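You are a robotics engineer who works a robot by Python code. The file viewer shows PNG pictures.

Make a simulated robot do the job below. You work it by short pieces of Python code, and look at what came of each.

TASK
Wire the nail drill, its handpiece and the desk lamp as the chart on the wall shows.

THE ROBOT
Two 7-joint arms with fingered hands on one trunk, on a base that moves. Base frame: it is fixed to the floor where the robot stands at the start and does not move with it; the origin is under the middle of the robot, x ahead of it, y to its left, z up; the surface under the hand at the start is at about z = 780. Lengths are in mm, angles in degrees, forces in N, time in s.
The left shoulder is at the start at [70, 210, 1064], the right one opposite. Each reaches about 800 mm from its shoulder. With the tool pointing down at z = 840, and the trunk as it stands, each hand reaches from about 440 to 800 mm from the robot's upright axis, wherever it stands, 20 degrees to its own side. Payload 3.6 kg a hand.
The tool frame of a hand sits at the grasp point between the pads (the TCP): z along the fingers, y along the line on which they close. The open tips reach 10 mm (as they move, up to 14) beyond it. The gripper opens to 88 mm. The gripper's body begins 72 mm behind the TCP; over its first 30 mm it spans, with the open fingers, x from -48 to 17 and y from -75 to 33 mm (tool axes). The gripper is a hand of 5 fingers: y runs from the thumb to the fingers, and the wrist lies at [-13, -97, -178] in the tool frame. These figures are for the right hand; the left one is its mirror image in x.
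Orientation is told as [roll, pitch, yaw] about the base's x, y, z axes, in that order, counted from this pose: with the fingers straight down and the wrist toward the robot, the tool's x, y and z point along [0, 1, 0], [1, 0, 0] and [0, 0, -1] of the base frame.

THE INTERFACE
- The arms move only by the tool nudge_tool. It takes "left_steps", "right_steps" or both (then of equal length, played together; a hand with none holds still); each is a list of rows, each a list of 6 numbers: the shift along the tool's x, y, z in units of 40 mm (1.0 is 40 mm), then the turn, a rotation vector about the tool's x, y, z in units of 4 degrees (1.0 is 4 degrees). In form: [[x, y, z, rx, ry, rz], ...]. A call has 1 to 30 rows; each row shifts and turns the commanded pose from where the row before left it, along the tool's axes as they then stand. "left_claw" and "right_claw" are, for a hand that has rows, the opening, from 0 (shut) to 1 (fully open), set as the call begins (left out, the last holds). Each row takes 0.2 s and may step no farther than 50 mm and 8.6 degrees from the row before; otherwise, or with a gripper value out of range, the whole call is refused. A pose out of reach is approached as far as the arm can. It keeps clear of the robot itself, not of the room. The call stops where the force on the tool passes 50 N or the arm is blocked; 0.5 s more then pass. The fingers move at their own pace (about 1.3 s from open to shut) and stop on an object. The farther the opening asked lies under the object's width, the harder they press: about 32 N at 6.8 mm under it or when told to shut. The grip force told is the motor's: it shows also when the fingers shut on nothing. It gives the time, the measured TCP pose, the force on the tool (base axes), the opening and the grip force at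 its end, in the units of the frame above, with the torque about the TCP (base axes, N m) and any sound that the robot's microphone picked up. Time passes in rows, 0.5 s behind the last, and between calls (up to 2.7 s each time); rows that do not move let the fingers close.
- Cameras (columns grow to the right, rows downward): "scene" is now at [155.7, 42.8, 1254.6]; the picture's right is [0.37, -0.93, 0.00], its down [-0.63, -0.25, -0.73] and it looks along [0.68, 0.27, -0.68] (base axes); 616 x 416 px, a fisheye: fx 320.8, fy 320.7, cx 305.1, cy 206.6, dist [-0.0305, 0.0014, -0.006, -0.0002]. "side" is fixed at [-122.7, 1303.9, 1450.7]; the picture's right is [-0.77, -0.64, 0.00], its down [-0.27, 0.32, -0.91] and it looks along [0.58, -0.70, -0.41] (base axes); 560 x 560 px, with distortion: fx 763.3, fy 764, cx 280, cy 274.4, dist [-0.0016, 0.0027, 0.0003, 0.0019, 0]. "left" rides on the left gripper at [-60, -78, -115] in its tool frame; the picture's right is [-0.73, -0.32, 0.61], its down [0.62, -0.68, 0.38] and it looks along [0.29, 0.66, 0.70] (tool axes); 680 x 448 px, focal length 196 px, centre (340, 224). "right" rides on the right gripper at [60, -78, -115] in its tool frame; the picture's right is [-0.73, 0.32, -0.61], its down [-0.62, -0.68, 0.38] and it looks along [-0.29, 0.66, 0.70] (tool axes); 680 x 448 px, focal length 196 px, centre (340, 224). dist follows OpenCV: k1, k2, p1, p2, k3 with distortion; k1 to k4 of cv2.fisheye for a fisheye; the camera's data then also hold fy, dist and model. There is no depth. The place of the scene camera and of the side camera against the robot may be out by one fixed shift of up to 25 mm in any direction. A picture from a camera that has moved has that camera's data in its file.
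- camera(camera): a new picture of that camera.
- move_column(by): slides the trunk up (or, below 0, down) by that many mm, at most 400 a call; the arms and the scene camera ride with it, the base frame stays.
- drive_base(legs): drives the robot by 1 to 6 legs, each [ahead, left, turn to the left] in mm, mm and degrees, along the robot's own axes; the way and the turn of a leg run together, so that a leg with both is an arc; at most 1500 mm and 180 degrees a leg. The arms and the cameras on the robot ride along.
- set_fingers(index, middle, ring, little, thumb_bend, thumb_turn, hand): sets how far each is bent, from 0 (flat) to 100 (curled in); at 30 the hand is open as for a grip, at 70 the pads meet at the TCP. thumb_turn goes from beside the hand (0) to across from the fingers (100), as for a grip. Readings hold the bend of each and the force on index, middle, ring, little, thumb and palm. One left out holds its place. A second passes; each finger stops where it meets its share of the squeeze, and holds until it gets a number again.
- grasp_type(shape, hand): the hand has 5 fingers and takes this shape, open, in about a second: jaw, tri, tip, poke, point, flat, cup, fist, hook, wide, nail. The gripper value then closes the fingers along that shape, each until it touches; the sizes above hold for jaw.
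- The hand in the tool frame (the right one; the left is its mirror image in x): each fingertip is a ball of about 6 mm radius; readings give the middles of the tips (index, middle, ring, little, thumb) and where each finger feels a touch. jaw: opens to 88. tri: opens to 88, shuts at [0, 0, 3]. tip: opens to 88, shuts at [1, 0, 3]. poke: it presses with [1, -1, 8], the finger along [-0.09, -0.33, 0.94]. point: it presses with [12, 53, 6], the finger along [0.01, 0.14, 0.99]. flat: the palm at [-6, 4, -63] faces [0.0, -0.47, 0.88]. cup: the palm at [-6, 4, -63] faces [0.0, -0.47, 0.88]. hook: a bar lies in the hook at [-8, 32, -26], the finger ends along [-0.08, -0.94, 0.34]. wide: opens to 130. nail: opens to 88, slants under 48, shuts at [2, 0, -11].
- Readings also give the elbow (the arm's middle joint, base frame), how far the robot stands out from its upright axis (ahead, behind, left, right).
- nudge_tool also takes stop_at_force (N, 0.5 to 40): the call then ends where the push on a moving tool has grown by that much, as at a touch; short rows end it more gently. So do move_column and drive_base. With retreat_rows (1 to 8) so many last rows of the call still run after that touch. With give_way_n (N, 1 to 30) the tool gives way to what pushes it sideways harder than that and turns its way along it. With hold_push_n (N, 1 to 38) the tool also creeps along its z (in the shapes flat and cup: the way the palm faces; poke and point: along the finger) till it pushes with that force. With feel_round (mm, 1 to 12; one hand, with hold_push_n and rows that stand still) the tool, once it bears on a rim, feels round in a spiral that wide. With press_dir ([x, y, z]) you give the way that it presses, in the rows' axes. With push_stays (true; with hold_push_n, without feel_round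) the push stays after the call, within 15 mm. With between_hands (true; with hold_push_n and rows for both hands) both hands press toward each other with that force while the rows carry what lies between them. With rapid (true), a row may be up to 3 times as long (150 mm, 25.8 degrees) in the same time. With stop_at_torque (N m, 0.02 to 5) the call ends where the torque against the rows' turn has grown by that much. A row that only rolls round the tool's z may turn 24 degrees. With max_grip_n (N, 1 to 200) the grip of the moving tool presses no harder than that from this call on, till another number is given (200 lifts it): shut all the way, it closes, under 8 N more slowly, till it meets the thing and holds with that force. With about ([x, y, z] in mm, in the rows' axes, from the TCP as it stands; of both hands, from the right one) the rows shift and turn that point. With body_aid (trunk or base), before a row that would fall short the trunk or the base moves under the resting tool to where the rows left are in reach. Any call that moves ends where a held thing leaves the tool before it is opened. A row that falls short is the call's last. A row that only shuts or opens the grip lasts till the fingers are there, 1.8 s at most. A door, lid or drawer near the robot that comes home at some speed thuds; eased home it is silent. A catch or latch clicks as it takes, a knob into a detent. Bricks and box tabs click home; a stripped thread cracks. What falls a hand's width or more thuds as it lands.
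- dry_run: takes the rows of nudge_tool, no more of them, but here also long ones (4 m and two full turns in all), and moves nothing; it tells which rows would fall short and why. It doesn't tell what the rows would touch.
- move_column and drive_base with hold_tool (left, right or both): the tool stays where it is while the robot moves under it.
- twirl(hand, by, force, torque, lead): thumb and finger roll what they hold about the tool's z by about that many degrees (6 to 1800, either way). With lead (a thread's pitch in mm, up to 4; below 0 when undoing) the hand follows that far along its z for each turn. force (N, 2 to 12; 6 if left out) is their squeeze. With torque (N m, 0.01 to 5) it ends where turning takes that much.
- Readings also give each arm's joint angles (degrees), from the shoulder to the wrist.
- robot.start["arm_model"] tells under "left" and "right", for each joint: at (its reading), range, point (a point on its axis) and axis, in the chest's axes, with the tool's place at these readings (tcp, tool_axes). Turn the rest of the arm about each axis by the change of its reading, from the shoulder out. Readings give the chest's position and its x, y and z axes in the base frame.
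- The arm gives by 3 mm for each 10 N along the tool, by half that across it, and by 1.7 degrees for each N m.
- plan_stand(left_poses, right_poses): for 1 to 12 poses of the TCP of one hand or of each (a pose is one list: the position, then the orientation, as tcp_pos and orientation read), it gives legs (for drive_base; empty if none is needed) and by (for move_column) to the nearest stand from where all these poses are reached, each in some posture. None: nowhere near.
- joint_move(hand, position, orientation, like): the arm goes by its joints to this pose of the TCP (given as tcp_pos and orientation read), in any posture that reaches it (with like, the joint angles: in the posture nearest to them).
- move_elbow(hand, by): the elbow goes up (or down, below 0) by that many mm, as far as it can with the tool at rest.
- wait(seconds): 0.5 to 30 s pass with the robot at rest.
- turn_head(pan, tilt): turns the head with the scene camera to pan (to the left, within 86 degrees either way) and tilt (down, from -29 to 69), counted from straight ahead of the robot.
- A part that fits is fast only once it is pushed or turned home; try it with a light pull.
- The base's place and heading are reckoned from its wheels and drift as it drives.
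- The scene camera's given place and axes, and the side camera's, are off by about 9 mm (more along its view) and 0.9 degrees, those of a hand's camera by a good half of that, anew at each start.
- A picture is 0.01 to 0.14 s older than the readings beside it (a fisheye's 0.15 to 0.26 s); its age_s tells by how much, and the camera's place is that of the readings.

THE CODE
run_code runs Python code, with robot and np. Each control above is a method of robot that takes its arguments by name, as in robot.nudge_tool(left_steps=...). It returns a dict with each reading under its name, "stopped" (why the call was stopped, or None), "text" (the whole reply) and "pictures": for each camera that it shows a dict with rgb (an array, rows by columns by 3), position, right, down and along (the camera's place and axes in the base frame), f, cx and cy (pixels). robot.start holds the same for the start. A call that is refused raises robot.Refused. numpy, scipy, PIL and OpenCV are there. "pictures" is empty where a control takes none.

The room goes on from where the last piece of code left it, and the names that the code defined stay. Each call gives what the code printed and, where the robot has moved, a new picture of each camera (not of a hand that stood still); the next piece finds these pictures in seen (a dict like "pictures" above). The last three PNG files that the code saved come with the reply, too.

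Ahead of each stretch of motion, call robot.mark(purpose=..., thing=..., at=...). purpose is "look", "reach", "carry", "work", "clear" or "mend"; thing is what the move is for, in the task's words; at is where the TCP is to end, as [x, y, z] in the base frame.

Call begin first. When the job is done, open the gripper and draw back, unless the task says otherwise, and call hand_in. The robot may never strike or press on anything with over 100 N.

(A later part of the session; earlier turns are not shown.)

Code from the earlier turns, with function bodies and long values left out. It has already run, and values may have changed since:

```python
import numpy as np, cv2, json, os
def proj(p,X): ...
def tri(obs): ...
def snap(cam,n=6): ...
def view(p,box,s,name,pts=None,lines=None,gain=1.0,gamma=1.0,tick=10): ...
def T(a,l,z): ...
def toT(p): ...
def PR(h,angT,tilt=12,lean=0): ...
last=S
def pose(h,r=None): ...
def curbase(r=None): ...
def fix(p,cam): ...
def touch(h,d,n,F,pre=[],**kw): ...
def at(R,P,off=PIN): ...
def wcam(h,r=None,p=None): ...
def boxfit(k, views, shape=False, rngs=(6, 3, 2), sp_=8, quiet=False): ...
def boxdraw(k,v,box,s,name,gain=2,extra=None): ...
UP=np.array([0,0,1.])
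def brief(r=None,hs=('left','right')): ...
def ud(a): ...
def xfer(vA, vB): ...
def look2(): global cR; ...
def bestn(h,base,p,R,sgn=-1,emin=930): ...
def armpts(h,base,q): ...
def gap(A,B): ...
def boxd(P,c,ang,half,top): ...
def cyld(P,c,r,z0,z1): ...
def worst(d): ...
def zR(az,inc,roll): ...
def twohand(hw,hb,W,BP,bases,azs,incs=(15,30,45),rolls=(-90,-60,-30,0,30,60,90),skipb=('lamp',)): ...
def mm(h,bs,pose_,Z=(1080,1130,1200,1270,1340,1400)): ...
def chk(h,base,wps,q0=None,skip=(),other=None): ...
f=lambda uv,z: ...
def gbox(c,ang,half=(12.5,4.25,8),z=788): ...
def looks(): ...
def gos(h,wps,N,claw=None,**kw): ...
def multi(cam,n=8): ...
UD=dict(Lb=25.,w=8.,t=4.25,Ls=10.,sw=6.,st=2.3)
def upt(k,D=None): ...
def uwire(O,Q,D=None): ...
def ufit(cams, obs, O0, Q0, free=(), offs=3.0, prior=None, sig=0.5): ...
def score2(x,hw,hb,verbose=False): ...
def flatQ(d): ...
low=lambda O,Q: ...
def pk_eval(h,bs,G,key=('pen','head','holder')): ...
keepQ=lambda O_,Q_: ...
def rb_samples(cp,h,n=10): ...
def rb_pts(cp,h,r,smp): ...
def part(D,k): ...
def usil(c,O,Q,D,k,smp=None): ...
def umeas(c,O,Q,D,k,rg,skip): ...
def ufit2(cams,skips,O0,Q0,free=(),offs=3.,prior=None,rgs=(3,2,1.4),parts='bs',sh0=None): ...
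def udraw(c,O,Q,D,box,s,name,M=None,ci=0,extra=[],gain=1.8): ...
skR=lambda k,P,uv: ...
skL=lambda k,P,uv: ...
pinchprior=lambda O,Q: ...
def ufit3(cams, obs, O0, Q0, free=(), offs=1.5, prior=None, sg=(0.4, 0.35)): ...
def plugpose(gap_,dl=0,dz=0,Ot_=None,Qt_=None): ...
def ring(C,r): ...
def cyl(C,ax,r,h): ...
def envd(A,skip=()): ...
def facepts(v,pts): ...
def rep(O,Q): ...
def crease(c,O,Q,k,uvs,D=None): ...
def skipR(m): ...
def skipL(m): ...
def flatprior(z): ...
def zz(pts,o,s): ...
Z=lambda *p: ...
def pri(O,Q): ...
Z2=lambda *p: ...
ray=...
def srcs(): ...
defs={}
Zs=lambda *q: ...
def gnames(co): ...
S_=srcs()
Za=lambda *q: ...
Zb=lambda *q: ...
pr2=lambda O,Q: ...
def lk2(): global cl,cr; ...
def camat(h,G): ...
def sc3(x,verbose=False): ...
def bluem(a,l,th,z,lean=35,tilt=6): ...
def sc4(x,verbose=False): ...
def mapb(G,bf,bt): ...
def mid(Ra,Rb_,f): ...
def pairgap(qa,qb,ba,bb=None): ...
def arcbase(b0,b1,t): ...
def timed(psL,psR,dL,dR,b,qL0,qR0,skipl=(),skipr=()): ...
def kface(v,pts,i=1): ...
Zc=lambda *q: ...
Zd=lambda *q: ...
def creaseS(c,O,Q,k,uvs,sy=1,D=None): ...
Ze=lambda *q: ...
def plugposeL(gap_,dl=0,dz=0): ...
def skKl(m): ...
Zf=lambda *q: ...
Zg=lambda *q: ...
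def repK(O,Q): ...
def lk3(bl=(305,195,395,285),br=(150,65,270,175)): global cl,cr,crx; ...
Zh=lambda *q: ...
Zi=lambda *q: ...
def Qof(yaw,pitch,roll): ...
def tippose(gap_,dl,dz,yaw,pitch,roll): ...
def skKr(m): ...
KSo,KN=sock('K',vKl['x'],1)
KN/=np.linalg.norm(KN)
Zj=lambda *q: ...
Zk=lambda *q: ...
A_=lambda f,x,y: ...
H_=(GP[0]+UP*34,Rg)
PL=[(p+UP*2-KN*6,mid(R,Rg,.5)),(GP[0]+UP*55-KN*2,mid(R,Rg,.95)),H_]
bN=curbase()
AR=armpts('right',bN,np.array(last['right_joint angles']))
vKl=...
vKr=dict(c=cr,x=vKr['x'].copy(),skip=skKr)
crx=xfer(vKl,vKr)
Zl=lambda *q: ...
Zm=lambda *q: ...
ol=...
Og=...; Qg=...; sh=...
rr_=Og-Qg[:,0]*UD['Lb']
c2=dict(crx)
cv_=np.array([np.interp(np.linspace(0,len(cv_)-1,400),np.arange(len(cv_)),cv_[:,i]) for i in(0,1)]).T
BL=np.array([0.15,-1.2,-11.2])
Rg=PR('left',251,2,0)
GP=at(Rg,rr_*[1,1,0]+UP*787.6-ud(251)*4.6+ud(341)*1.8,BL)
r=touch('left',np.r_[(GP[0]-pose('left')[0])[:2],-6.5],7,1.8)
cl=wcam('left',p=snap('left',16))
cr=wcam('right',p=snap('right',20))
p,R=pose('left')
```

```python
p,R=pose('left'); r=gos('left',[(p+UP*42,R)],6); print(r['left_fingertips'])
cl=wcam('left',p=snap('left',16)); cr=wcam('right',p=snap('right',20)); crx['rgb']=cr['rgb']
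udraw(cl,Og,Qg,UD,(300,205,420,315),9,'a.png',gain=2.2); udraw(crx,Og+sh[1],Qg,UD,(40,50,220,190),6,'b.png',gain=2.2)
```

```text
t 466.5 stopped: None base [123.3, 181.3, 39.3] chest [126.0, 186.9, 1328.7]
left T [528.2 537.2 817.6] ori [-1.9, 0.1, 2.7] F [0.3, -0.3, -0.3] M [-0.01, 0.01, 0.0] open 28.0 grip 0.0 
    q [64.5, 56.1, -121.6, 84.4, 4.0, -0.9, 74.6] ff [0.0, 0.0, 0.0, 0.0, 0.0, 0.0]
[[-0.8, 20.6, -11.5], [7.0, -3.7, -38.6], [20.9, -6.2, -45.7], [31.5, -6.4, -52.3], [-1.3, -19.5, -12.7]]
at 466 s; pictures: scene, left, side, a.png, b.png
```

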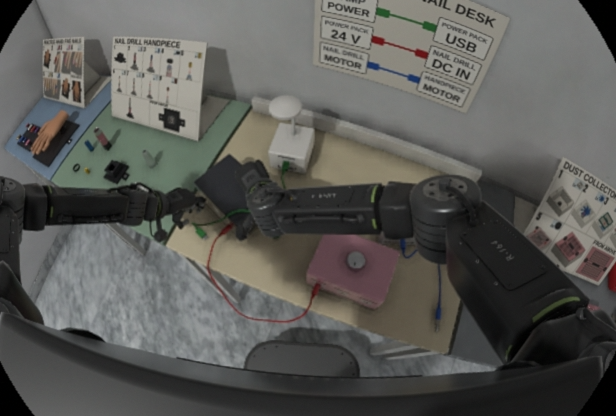

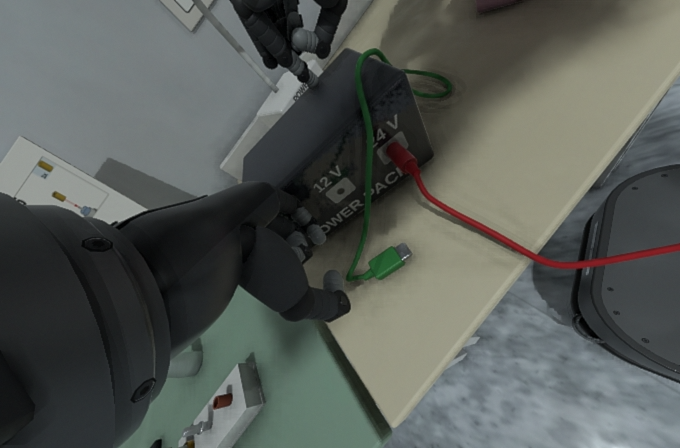

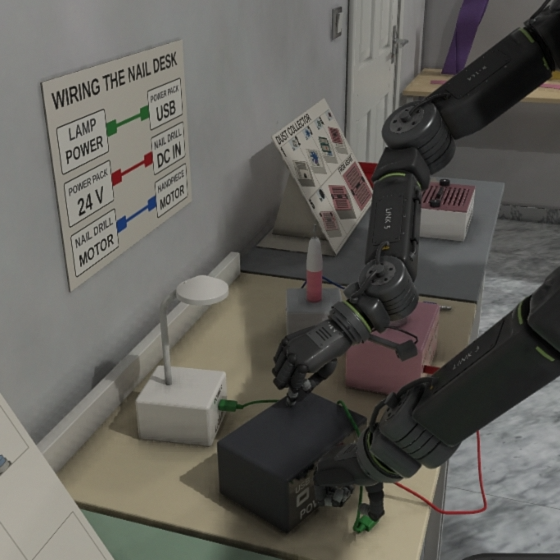

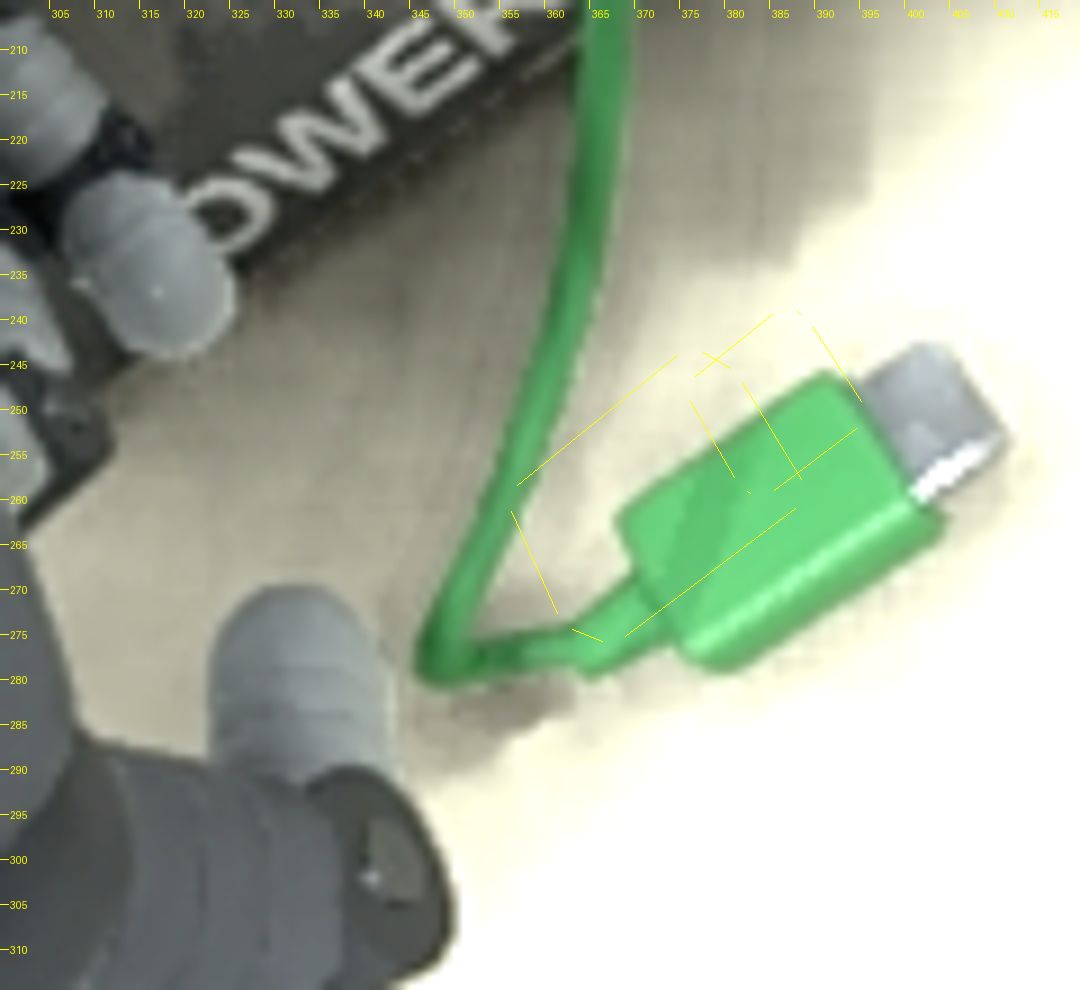

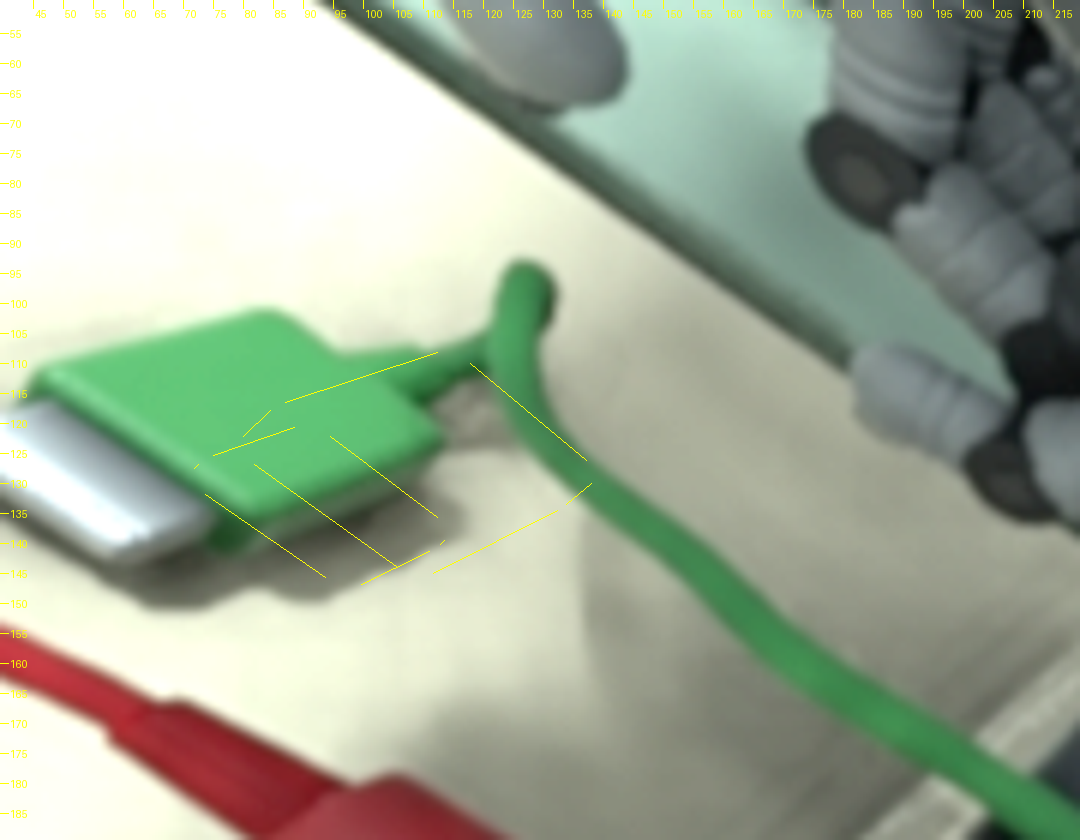

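```python
import inspect
print(list(S_.keys()))
def show(*names):
    for n in names:
        if n in S_: print(S_[n]); print()
        elif n in defs: print(defs[n]); print()
        else: print('#no',n)
print(list(defs.keys())[:300])
```

```text
[1, 2, 3, 4, 5, 6, 7, 8, 9, 10, 11, 12, 13, 14, 15, 16, 17, 18, 19, 20, 21, 22, 23, 24, 25, 26, 27, 28, 29, 30, 31, 32, 33, 34, 35, 36, 37, 38, 39, 40, 41, 42, 43, 44, 45, 46, 47, 48, 49, 50, 51, 52, 53, 54, 55, 56, 57, 58, 59, 60, 61, 62, 63, 64, 65, 66, 67, 68, 69, 70, 71, 72, 73, 74, 75, 76, 77, 78, 79, 80, 81, 82, 83, 84, 85, 86, 87, 88, 89, 90, 91, 92, 93, 94, 95, 96, 97, 98, 99, 100, 101, 102, 103, 104, 105, 106, 107, 108, 109, 110, 111, 112, 113, 114, 115, 116, 117, 118, 119, 120, 121, 122, 123, 124, 125, 126, 127, 128, 129, 130, 131, 132, 133, 134, 135, 136, 137, 138, 139, 140, 141, 142, 143, 144, 145, 146, 147, 148, 149, 150, 151, 152, 153, 154, 155, 156, 157, 158, 159, 160, 161, 162, 163, 164, 165, 166, 167, 168, 169, 170, 171, 172, 173, 174, 175, 176, 177, 178, 179, 180, 181, 182, 183, 184, 185, 186, 187, 188, 189, 190, 191, 192, 193, 194, 195, 196, 197, 198, 199, 200, 201, 202, 203, 204, 205, 206, 207, 208, 209, 210, 211, 212, 213, 214, 215, 216, 217, 218, 219, 220, 221, 222, 223, 224, 225, 226, 227, 228, 229, 230, 231, 232, 233, 234, 235, 236, 237, 238, 239, 240, 241, 242, 243, 244, 245, 246, 247, 248, 249, 250, 251, 252, 253, 254, 255, 256, 257, 258, 259, 260, 261, 262, 263, 264, 265]
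['crop', 'Rc', 'proj', 'ray', 'onz', 'tri', 'snap', 'view', 'add', 'adj', 'unpack', 'bpt', 'pt', 'res', 'ortho', 'ori2R', 'R2ori', 'rodr', 'fk', 'logR', 'ik', 'Rz', 'tochest', 'iks', 'plugR', 'T', 'toT', 'Ry', 'aik', 'baseT', 'best', 'PR', 'penR', 'search', 'densify', 'dppath', 'show', 'ride', 'aikN', 'keep', 'pose', 'curbase', 'brief', 'drive_to', 'mkpath', 'rows', 'dry', 'go', 'jsim', 'posts', 'jm', 'chest', 'joints', 'segd', 'clr', 'reg', 'ob', 'camfix', 'camof', 'ptof', 'BA', 'fix', 'tips', 'px', 'locate', 'lin', 'touch', 'toolcam', 'tcam', 'onplane', 'inhand', 'basis', 'plugl', 'at', 'wcam', 'facefit', 'redness', 'plugfit', 'tiperr', 'sil', 'silpts', 'boxframe', 'edgemeas', 'boxfit', 'sock', 'boxdraw', 'inbox', 'fitlines', 'stereo', 'rview', 'heard', 'dirfit', 'bestu', 'foot', 'pre', 'both', '_aik', 'deskplug', 'darkc', 'rowfit', 'alignR', 'obs_view', 'pullcheck', 'ud', 'tk', 'boxwire', 'wires', 'cornerfit', 'gp', 'edgefit', 'xfer', 'look2', 'pp', 'bestn', 'armpts', 'gap', 'boxd', 'cyld', 'envd', 'worst', 'zR', 'twohand', 'mm', 'chk', 'gbox', 'looks', 'gos', 'multi', 'upt', 'uwire', 'ufit', 'score2', 'flatQ', 'pk_eval', 'rb_samples', 'rb_pts', 'part', 'usil', 'umeas', 'ufit2', 'udraw', 'ufit3', 'plugpose', 'ring', 'cyl', 'skipR', 'skipL', 'facepts', 'rep', 'crease', 'lk2', 'flatprior', 'zz', 'pri', 'srcs']
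at 466 s; pictures: none, as the robot has not moved
```

```python
import re
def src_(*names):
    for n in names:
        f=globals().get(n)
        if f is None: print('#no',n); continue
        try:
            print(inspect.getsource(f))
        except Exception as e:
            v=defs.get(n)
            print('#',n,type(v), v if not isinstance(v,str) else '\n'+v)
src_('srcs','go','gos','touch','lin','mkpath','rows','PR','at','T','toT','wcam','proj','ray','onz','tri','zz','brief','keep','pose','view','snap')
```

```text
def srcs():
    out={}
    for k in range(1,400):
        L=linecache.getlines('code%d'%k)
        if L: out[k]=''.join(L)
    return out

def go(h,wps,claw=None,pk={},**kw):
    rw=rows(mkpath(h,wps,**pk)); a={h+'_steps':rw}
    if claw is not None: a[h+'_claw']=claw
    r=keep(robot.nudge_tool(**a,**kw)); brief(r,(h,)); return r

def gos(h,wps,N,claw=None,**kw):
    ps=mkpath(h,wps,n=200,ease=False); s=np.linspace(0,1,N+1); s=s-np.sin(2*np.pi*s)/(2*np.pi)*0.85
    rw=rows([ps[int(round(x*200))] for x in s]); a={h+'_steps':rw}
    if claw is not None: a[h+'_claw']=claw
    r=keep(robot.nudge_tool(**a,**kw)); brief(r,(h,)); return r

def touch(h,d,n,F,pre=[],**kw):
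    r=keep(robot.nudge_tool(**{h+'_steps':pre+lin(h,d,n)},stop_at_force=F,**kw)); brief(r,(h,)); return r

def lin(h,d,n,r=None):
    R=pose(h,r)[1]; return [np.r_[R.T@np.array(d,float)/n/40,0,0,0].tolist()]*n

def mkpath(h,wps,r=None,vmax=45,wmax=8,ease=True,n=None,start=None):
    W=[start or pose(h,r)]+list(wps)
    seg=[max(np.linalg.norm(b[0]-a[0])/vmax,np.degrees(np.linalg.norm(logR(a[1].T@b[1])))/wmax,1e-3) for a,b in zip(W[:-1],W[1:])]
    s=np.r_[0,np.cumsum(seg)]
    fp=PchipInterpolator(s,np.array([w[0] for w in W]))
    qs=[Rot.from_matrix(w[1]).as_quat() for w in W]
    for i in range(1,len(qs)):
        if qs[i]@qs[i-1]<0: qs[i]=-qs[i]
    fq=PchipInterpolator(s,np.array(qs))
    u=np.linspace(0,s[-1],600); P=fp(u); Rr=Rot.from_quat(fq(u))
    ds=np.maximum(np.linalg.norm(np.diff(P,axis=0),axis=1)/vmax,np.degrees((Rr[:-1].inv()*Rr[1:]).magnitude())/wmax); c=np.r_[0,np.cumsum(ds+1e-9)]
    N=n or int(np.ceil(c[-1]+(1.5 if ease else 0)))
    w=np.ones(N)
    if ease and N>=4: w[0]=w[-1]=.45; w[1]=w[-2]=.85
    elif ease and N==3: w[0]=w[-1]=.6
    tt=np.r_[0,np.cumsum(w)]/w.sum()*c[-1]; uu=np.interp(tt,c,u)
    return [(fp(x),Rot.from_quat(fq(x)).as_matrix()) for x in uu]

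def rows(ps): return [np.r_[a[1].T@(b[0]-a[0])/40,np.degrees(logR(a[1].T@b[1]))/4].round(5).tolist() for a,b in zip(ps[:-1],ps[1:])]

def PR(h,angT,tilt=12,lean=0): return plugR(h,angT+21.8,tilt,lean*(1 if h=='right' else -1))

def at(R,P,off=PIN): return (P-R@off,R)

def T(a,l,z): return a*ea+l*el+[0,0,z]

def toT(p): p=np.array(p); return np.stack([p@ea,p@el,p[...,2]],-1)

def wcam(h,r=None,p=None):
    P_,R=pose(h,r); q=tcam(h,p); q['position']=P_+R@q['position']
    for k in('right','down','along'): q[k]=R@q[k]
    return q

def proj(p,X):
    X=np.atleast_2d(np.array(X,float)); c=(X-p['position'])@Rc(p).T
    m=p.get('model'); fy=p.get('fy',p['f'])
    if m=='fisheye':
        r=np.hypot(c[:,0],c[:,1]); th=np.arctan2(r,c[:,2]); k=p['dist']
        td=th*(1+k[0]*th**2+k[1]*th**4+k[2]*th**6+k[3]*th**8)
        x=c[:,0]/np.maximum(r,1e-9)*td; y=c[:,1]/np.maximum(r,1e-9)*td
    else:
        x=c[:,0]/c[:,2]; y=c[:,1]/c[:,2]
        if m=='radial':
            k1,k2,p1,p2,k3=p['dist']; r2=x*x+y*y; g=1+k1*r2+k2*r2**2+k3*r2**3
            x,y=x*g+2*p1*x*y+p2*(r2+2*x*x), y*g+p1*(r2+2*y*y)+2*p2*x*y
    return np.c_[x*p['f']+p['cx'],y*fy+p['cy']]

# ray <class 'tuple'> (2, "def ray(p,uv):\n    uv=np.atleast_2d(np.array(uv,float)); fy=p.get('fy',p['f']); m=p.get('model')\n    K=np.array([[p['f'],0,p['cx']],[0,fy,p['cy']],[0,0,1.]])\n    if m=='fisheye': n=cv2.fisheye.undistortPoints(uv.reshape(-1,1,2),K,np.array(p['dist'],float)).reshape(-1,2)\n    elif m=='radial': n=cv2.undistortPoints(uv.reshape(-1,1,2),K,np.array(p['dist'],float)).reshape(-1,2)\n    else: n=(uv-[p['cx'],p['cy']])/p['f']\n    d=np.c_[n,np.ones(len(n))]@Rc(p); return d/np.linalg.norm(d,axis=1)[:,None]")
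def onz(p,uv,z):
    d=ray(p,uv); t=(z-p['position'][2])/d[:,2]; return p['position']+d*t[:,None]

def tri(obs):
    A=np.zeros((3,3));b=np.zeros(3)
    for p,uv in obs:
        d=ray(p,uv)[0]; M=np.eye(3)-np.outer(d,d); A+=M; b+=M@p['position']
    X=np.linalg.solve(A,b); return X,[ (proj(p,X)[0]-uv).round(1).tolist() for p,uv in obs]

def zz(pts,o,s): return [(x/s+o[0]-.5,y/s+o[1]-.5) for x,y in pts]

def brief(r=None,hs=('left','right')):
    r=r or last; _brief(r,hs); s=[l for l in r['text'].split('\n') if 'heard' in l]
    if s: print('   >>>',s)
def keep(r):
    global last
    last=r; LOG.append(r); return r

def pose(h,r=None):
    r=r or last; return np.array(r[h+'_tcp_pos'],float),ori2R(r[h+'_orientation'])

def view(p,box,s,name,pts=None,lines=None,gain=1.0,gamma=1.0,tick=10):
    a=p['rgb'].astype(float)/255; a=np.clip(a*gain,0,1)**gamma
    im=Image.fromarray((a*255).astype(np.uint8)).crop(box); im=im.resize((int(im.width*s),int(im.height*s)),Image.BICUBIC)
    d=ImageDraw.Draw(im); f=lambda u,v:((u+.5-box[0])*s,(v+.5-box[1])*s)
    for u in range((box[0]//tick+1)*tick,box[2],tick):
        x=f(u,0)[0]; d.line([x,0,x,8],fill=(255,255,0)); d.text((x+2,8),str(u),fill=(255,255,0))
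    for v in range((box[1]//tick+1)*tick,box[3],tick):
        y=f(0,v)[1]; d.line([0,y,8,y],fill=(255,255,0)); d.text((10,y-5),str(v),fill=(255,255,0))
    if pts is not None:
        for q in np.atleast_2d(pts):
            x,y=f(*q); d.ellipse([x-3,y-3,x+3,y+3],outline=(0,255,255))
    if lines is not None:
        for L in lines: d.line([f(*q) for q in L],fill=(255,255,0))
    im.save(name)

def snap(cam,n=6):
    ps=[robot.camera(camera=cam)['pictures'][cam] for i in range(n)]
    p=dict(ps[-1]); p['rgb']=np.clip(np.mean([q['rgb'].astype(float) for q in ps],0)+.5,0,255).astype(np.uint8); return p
at 466 s; pictures: none, as the robot has not moved
```

```python
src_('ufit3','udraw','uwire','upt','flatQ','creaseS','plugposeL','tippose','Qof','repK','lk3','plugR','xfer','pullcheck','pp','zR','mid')
S2=srcs(); ks=sorted(S2); print(ks[-10:])
```

```text
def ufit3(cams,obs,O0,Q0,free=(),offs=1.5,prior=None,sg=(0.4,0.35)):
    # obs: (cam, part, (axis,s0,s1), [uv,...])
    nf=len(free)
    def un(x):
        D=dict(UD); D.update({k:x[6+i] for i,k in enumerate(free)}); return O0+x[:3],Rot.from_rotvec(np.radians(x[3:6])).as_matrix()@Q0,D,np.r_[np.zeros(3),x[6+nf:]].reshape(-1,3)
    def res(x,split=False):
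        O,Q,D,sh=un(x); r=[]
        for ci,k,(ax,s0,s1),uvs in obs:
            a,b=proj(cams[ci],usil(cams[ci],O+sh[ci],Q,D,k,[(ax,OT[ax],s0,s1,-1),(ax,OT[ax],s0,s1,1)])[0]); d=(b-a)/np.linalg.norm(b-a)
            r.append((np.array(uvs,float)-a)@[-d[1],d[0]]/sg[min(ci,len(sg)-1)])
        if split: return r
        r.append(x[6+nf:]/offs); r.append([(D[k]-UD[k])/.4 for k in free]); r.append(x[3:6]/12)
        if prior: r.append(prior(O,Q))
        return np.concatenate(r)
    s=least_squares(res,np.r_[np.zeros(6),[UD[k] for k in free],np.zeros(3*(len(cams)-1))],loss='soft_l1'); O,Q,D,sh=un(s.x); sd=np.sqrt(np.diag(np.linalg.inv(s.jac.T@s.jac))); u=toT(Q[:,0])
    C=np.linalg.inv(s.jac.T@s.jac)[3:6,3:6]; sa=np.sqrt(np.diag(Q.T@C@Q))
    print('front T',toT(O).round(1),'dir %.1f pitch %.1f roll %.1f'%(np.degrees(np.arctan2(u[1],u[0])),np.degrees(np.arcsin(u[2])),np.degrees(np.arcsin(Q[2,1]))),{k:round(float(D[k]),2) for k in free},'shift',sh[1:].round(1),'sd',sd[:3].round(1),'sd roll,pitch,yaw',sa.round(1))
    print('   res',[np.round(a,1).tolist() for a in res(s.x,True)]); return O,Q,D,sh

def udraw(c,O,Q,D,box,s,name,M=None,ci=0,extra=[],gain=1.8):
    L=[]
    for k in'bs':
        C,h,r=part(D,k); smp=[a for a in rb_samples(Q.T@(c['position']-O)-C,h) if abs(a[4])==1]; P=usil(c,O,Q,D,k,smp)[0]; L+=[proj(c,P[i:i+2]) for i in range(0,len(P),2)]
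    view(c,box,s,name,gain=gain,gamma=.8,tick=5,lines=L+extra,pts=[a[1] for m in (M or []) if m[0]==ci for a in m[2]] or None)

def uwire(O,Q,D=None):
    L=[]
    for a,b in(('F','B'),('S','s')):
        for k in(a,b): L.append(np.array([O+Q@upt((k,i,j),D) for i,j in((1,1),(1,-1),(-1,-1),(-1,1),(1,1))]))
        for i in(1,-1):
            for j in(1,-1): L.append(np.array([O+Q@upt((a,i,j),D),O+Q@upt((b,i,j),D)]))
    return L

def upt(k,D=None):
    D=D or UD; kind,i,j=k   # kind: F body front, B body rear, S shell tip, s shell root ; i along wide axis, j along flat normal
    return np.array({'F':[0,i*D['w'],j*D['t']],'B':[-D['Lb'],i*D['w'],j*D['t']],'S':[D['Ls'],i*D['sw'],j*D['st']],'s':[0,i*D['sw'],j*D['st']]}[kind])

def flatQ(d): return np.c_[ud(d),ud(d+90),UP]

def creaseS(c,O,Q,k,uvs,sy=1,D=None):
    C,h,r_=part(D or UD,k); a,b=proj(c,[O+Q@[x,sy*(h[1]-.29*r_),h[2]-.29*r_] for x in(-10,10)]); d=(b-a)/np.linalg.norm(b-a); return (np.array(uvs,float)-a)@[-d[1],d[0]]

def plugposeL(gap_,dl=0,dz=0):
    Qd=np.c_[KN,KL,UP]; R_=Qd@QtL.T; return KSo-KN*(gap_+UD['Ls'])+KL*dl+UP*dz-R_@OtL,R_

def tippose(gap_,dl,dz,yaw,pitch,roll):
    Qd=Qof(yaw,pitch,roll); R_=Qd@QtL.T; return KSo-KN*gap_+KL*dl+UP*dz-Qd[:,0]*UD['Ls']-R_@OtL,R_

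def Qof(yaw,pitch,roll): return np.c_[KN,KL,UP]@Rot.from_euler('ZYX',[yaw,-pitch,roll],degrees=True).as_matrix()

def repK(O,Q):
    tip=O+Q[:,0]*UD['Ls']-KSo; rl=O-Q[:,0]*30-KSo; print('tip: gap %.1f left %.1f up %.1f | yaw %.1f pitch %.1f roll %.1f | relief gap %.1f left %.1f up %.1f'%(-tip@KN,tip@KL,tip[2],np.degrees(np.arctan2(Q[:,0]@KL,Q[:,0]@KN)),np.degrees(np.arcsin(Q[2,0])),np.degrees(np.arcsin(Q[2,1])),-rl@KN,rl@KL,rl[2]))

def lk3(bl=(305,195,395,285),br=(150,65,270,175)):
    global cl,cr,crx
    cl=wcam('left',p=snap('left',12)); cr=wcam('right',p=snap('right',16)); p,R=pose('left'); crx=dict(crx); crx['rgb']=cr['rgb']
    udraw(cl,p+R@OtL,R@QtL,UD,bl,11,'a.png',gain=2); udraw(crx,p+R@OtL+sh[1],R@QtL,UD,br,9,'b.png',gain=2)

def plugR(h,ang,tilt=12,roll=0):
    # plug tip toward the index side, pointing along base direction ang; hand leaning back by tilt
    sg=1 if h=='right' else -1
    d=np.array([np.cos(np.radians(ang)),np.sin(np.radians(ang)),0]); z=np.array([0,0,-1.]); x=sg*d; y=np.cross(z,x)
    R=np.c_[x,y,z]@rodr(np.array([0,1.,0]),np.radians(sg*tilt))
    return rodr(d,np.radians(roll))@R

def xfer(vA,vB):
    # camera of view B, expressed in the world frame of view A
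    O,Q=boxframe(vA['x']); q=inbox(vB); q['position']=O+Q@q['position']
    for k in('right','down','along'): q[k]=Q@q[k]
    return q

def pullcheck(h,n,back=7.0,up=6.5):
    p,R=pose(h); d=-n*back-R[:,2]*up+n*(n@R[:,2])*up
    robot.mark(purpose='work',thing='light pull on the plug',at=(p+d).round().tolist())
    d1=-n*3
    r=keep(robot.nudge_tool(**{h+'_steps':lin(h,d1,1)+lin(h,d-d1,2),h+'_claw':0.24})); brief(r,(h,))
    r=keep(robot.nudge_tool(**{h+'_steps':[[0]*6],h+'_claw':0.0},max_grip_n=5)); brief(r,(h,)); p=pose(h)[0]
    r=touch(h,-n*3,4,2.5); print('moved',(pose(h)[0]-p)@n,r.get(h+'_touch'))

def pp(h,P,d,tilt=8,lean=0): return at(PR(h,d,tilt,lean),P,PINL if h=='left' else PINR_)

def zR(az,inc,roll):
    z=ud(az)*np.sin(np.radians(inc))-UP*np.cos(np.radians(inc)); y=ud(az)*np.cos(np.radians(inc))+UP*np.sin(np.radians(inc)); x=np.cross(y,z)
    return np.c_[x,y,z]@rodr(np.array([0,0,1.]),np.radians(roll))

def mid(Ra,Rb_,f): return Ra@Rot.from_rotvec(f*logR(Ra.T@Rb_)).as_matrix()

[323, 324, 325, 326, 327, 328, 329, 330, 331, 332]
at 466 s; pictures: none, as the robot has not moved
```

```python
import linecache
cl=wcam('left',p=snap('left',16)); cr=wcam('right',p=snap('right',20)); crx['rgb']=cr['rgb']; ss=fix(snap('side',16),'side')
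view(cl,(0,0,680,448),1.7,'a.png',gain=1.8,gamma=.85,tick=40); view(cr,(0,0,680,448),1.7,'b.png',gain=1.8,gamma=.85,tick=40); view(ss,(200,360,480,560),4.2,'c.png',gain=1.5,tick=20)
```

```text
at 466 s; pictures: a.png, b.png, c.png
```

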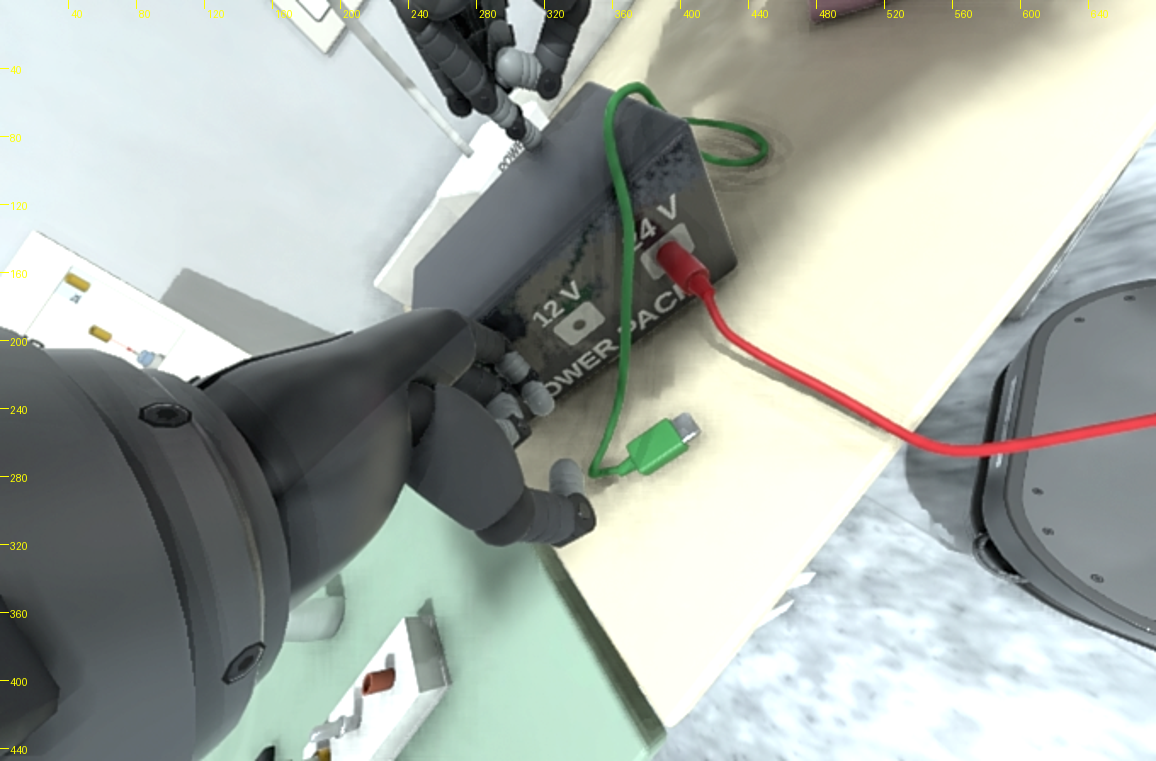

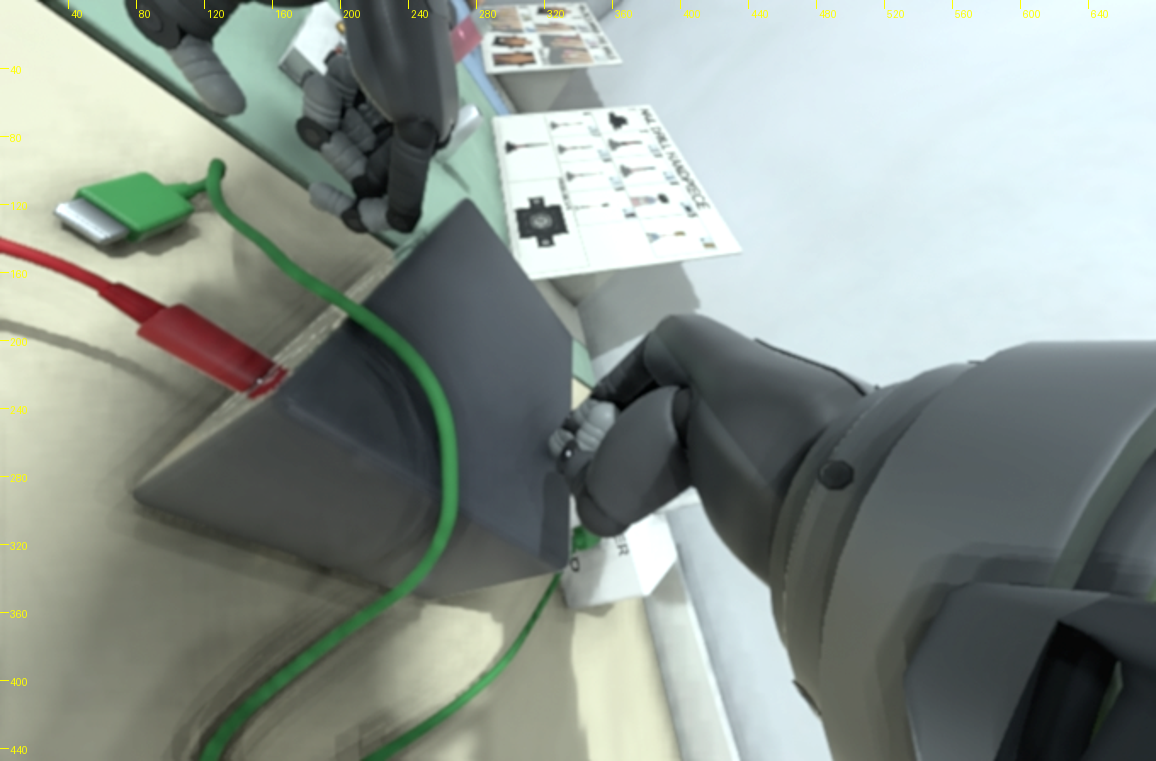

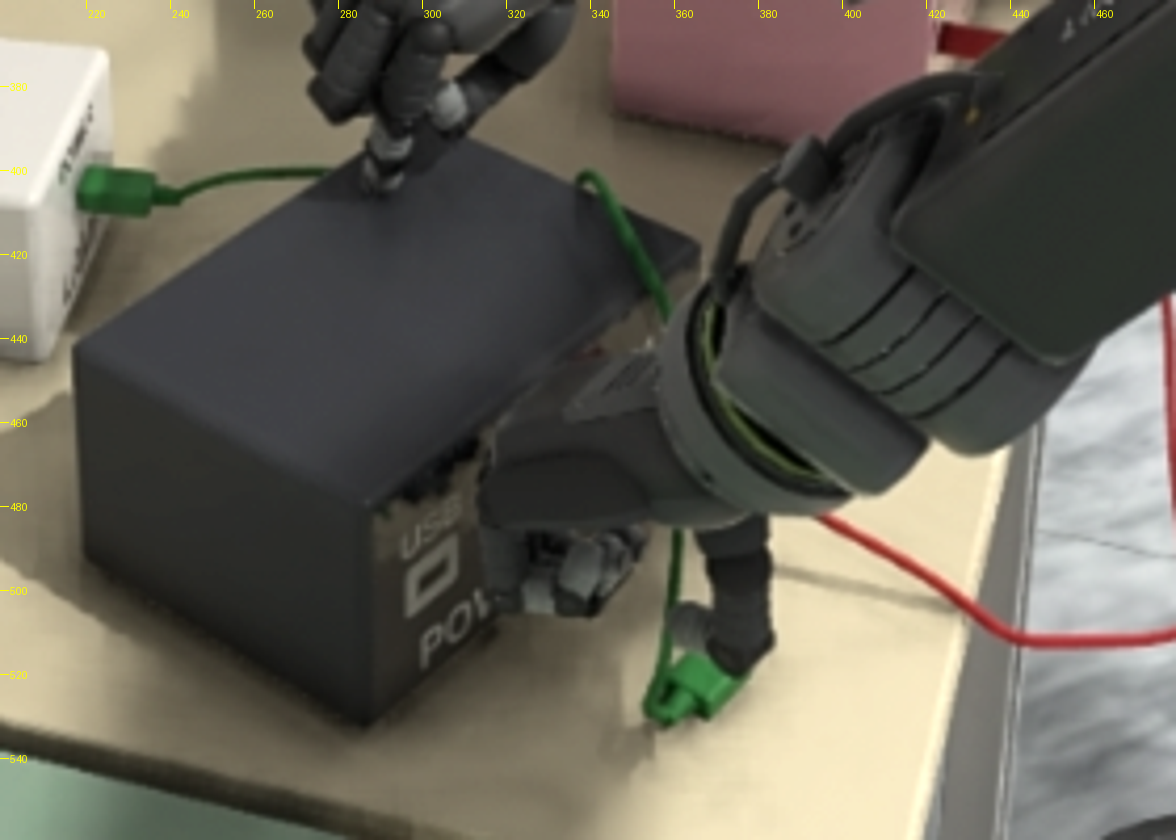

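```python
view(cl,(335,225,425,295),12,'a.png',gain=1.8,gamma=.9,tick=5); view(cr,(20,75,160,165),8,'b.png',gain=2.0,gamma=.9,tick=5); view(ss,(335,490,395,545),16,'c.png',gain=1.6,tick=5)
```

```text
at 466 s; pictures: a.png, b.png, c.png
```

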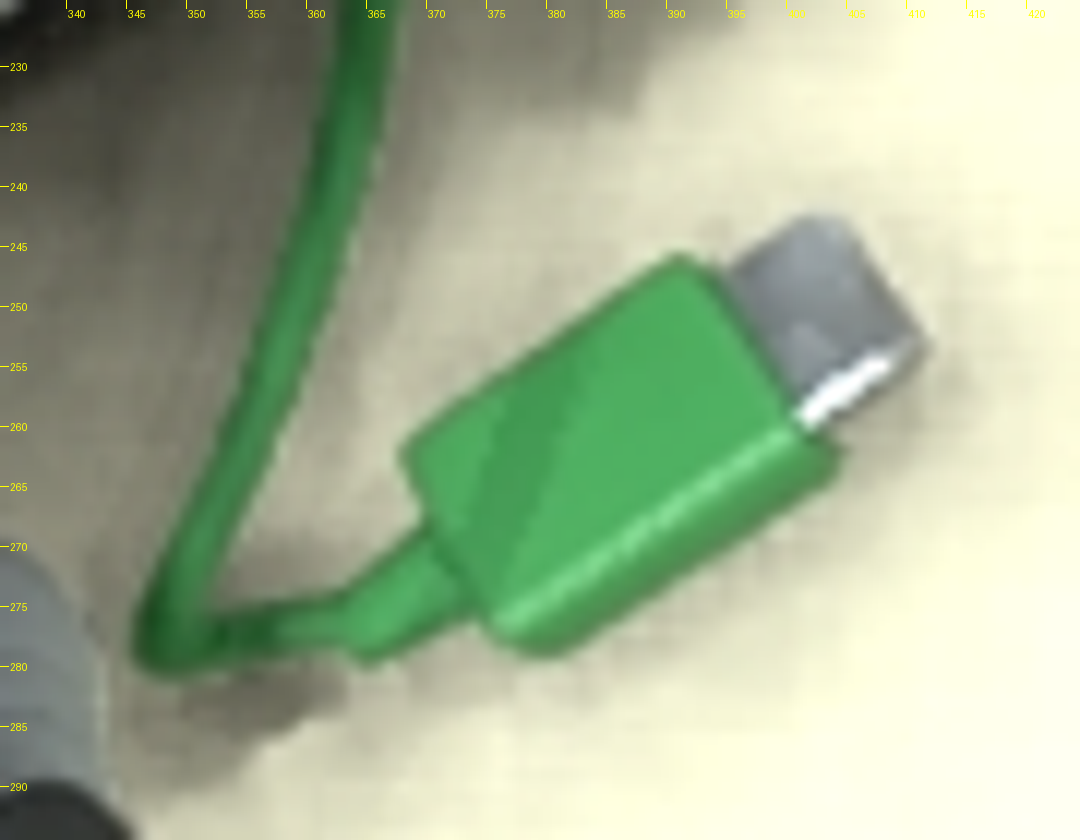

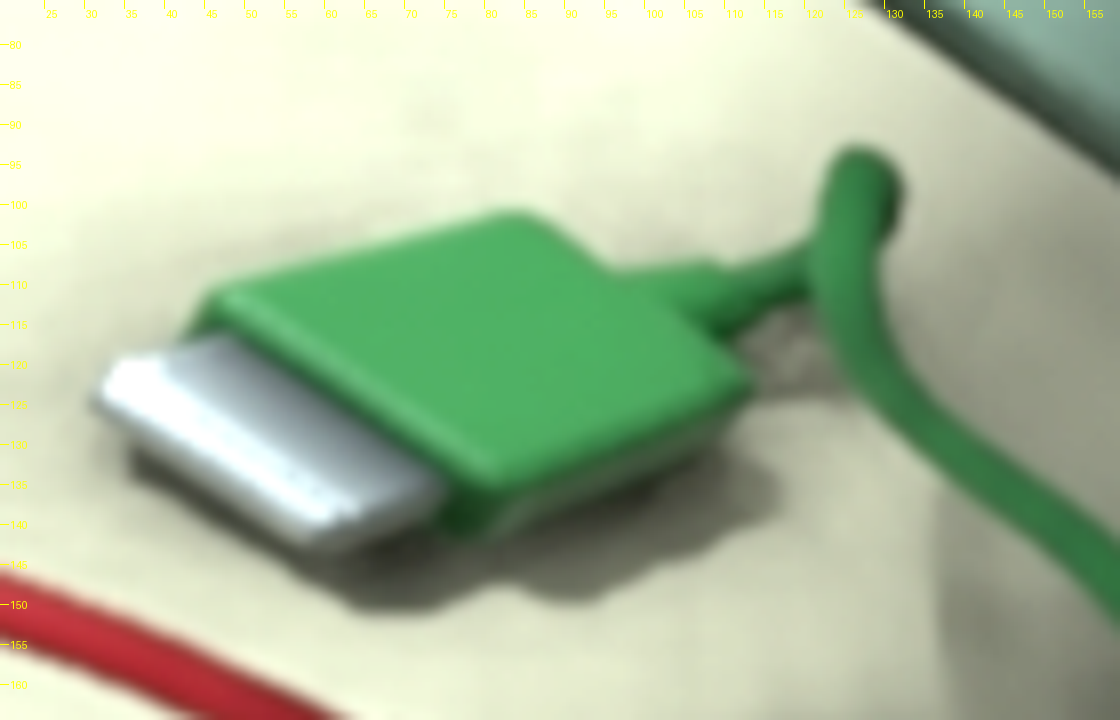

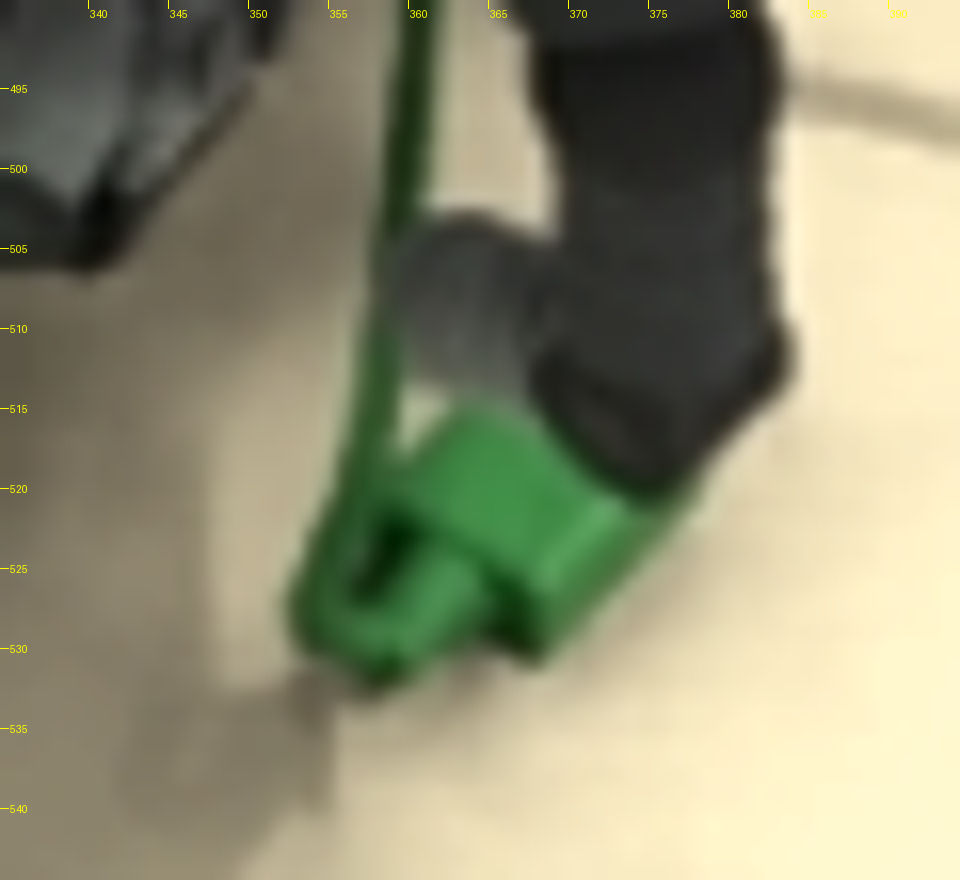

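```python
Zl=lambda *q:zz(q,(335,225),12); Zm=lambda *q:zz(q,(20,75),8); p,R=pose('left')
ol=[(0,'b',(0,1,1),Zl((420,432),(660,263))),(0,'b',(0,-1,-1),Zl((585,643),(825,487))),(0,'b',(1,1,1),Zl((720,278),(790,397))),(0,'b',(1,-1,1),Zl((405,475),(470,600))),(0,'s',(0,1,1),Zl((735,262),(790,221))),(0,'s',(0,-1,-1),Zl((830,425),(915,368))),(0,'s',(1,1,1),Zl((858,230),(922,322))),
(1,'b',(0,-1,1),Zm((240,282),(480,215))),(1,'b',(1,-1,1),Zm((552,222),(740,365))),(1,'b',(0,1,-1),Zm((515,528),(690,447))),(1,'s',(1,1,-1),Zm((108,417),(288,542))),(1,'b',(2,1,-1),Zm((195,315)))]
Og,Qg,Dg,sh=ufit3([cl,crx],ol,T(497,502,786),flatQ(250),offs=1.5,prior=lambda O,Q:creaseS(cl,O,Q,'b',Zl((515,617),(775,438)),-1)/.7)
rr_=Og-Qg[:,0]*UD['Lb']; print('rear',toT(rr_).round(1))
udraw(cl,Og,Qg,UD,(335,225,425,295),12,'a.png'); udraw(crx,Og+sh[1],Qg,UD,(20,75,160,165),8,'b.png')
c2=dict(crx); c2['position']=crx['position']-sh[1]
cv_=np.array(Zm((730,295),(800,268),(865,225),(872,180),(852,175),(843,260),(870,360),(950,455),(1100,570))+[(x/1.7,y/1.7) for x,y in((290,270),(350,305),(400,345),(435,390),(448,450),(448,520),(425,570))])
cv_=np.array([np.interp(np.linspace(0,len(cv_)-1,600),np.arange(len(cv_)),cv_[:,i]) for i in(0,1)]).T; CORD=[]
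for uv_ in Zl((340,620),(250,630),(170,635),(185,560),(240,440),(300,300),(345,150),(372,20))+[(x/1.7,y/1.7) for x,y in((627,300),(629,240),(622,185),(612,140),(615,100))]:
    X_=cl['position']+np.linspace(110,260,900)[:,None]*ray(cl,uv_)[0]; d_=np.linalg.norm(proj(c2,X_)[:,None]-cv_[None],axis=2).min(1); X0_=X_[d_.argmin()]; CORD.append(X0_); print(np.round(uv_),(flatQ(250).T@(X0_-rr_)).round(),toT(X0_).round(),d_.min().round(1))
print(toT(KSo),toT(KN))
```

```text
front T [504.4 503.7 788.5] dir -109.3 pitch 0.9 roll -4.5 {} shift [[ 5.   1.  -1.1]] sd [0.8 0.3 1.6] sd roll,pitch,yaw [2.1 0.8 0.4]
   res [[-0.5, 0.2], [-0.2, 0.8], [1.1, -0.1], [-1.9, -1.1], [1.2, 0.9], [-1.1, -1.0], [0.7, 0.4], [-0.0, -0.1], [3.2, -0.4], [-0.6, 0.4], [-1.4, 0.3], [-0.1]]
rear [512.5 527.1 788.1]
[363. 276.] [-10.   1.   2.] [517. 536. 790.] 0.1
[355. 277.] [-17.   4.   2.] [522. 541. 790.] 0.0
[349. 277.] [-34.  20. -22.] [543. 552. 766.] 0.0
[350. 271.] [-27.  21. -16.] [542. 545. 773.] 0.0
[354. 261.] [-3.  4. 23.] [518. 529. 811.] 0.0
[360. 250.] [ 6.  7. 27.] [517. 519. 816.] 0.1
[363. 237.] [15.  9. 34.] [516. 510. 823.] 0.0
[366. 226.] [22. 11. 41.] [515. 503. 829.] 0.0
[369. 176.] [44. 33. 53.] [529. 475. 842.] 0.1
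[370. 141.] [58. 44. 67.] [534. 457. 855.] 0.3
[366. 109.] [ 84. 143.  33.] [618. 399. 821.] 0.1
[360.  82.] [76. 72. 87.] [554. 431. 875.] 0.1
[362.  59.] [85. 79. 93.] [558. 420. 881.] 1.9
[585.71 540.16 820.17] [ 0.93 -0.38  0.  ]
at 466 s; pictures: a.png, b.png
```

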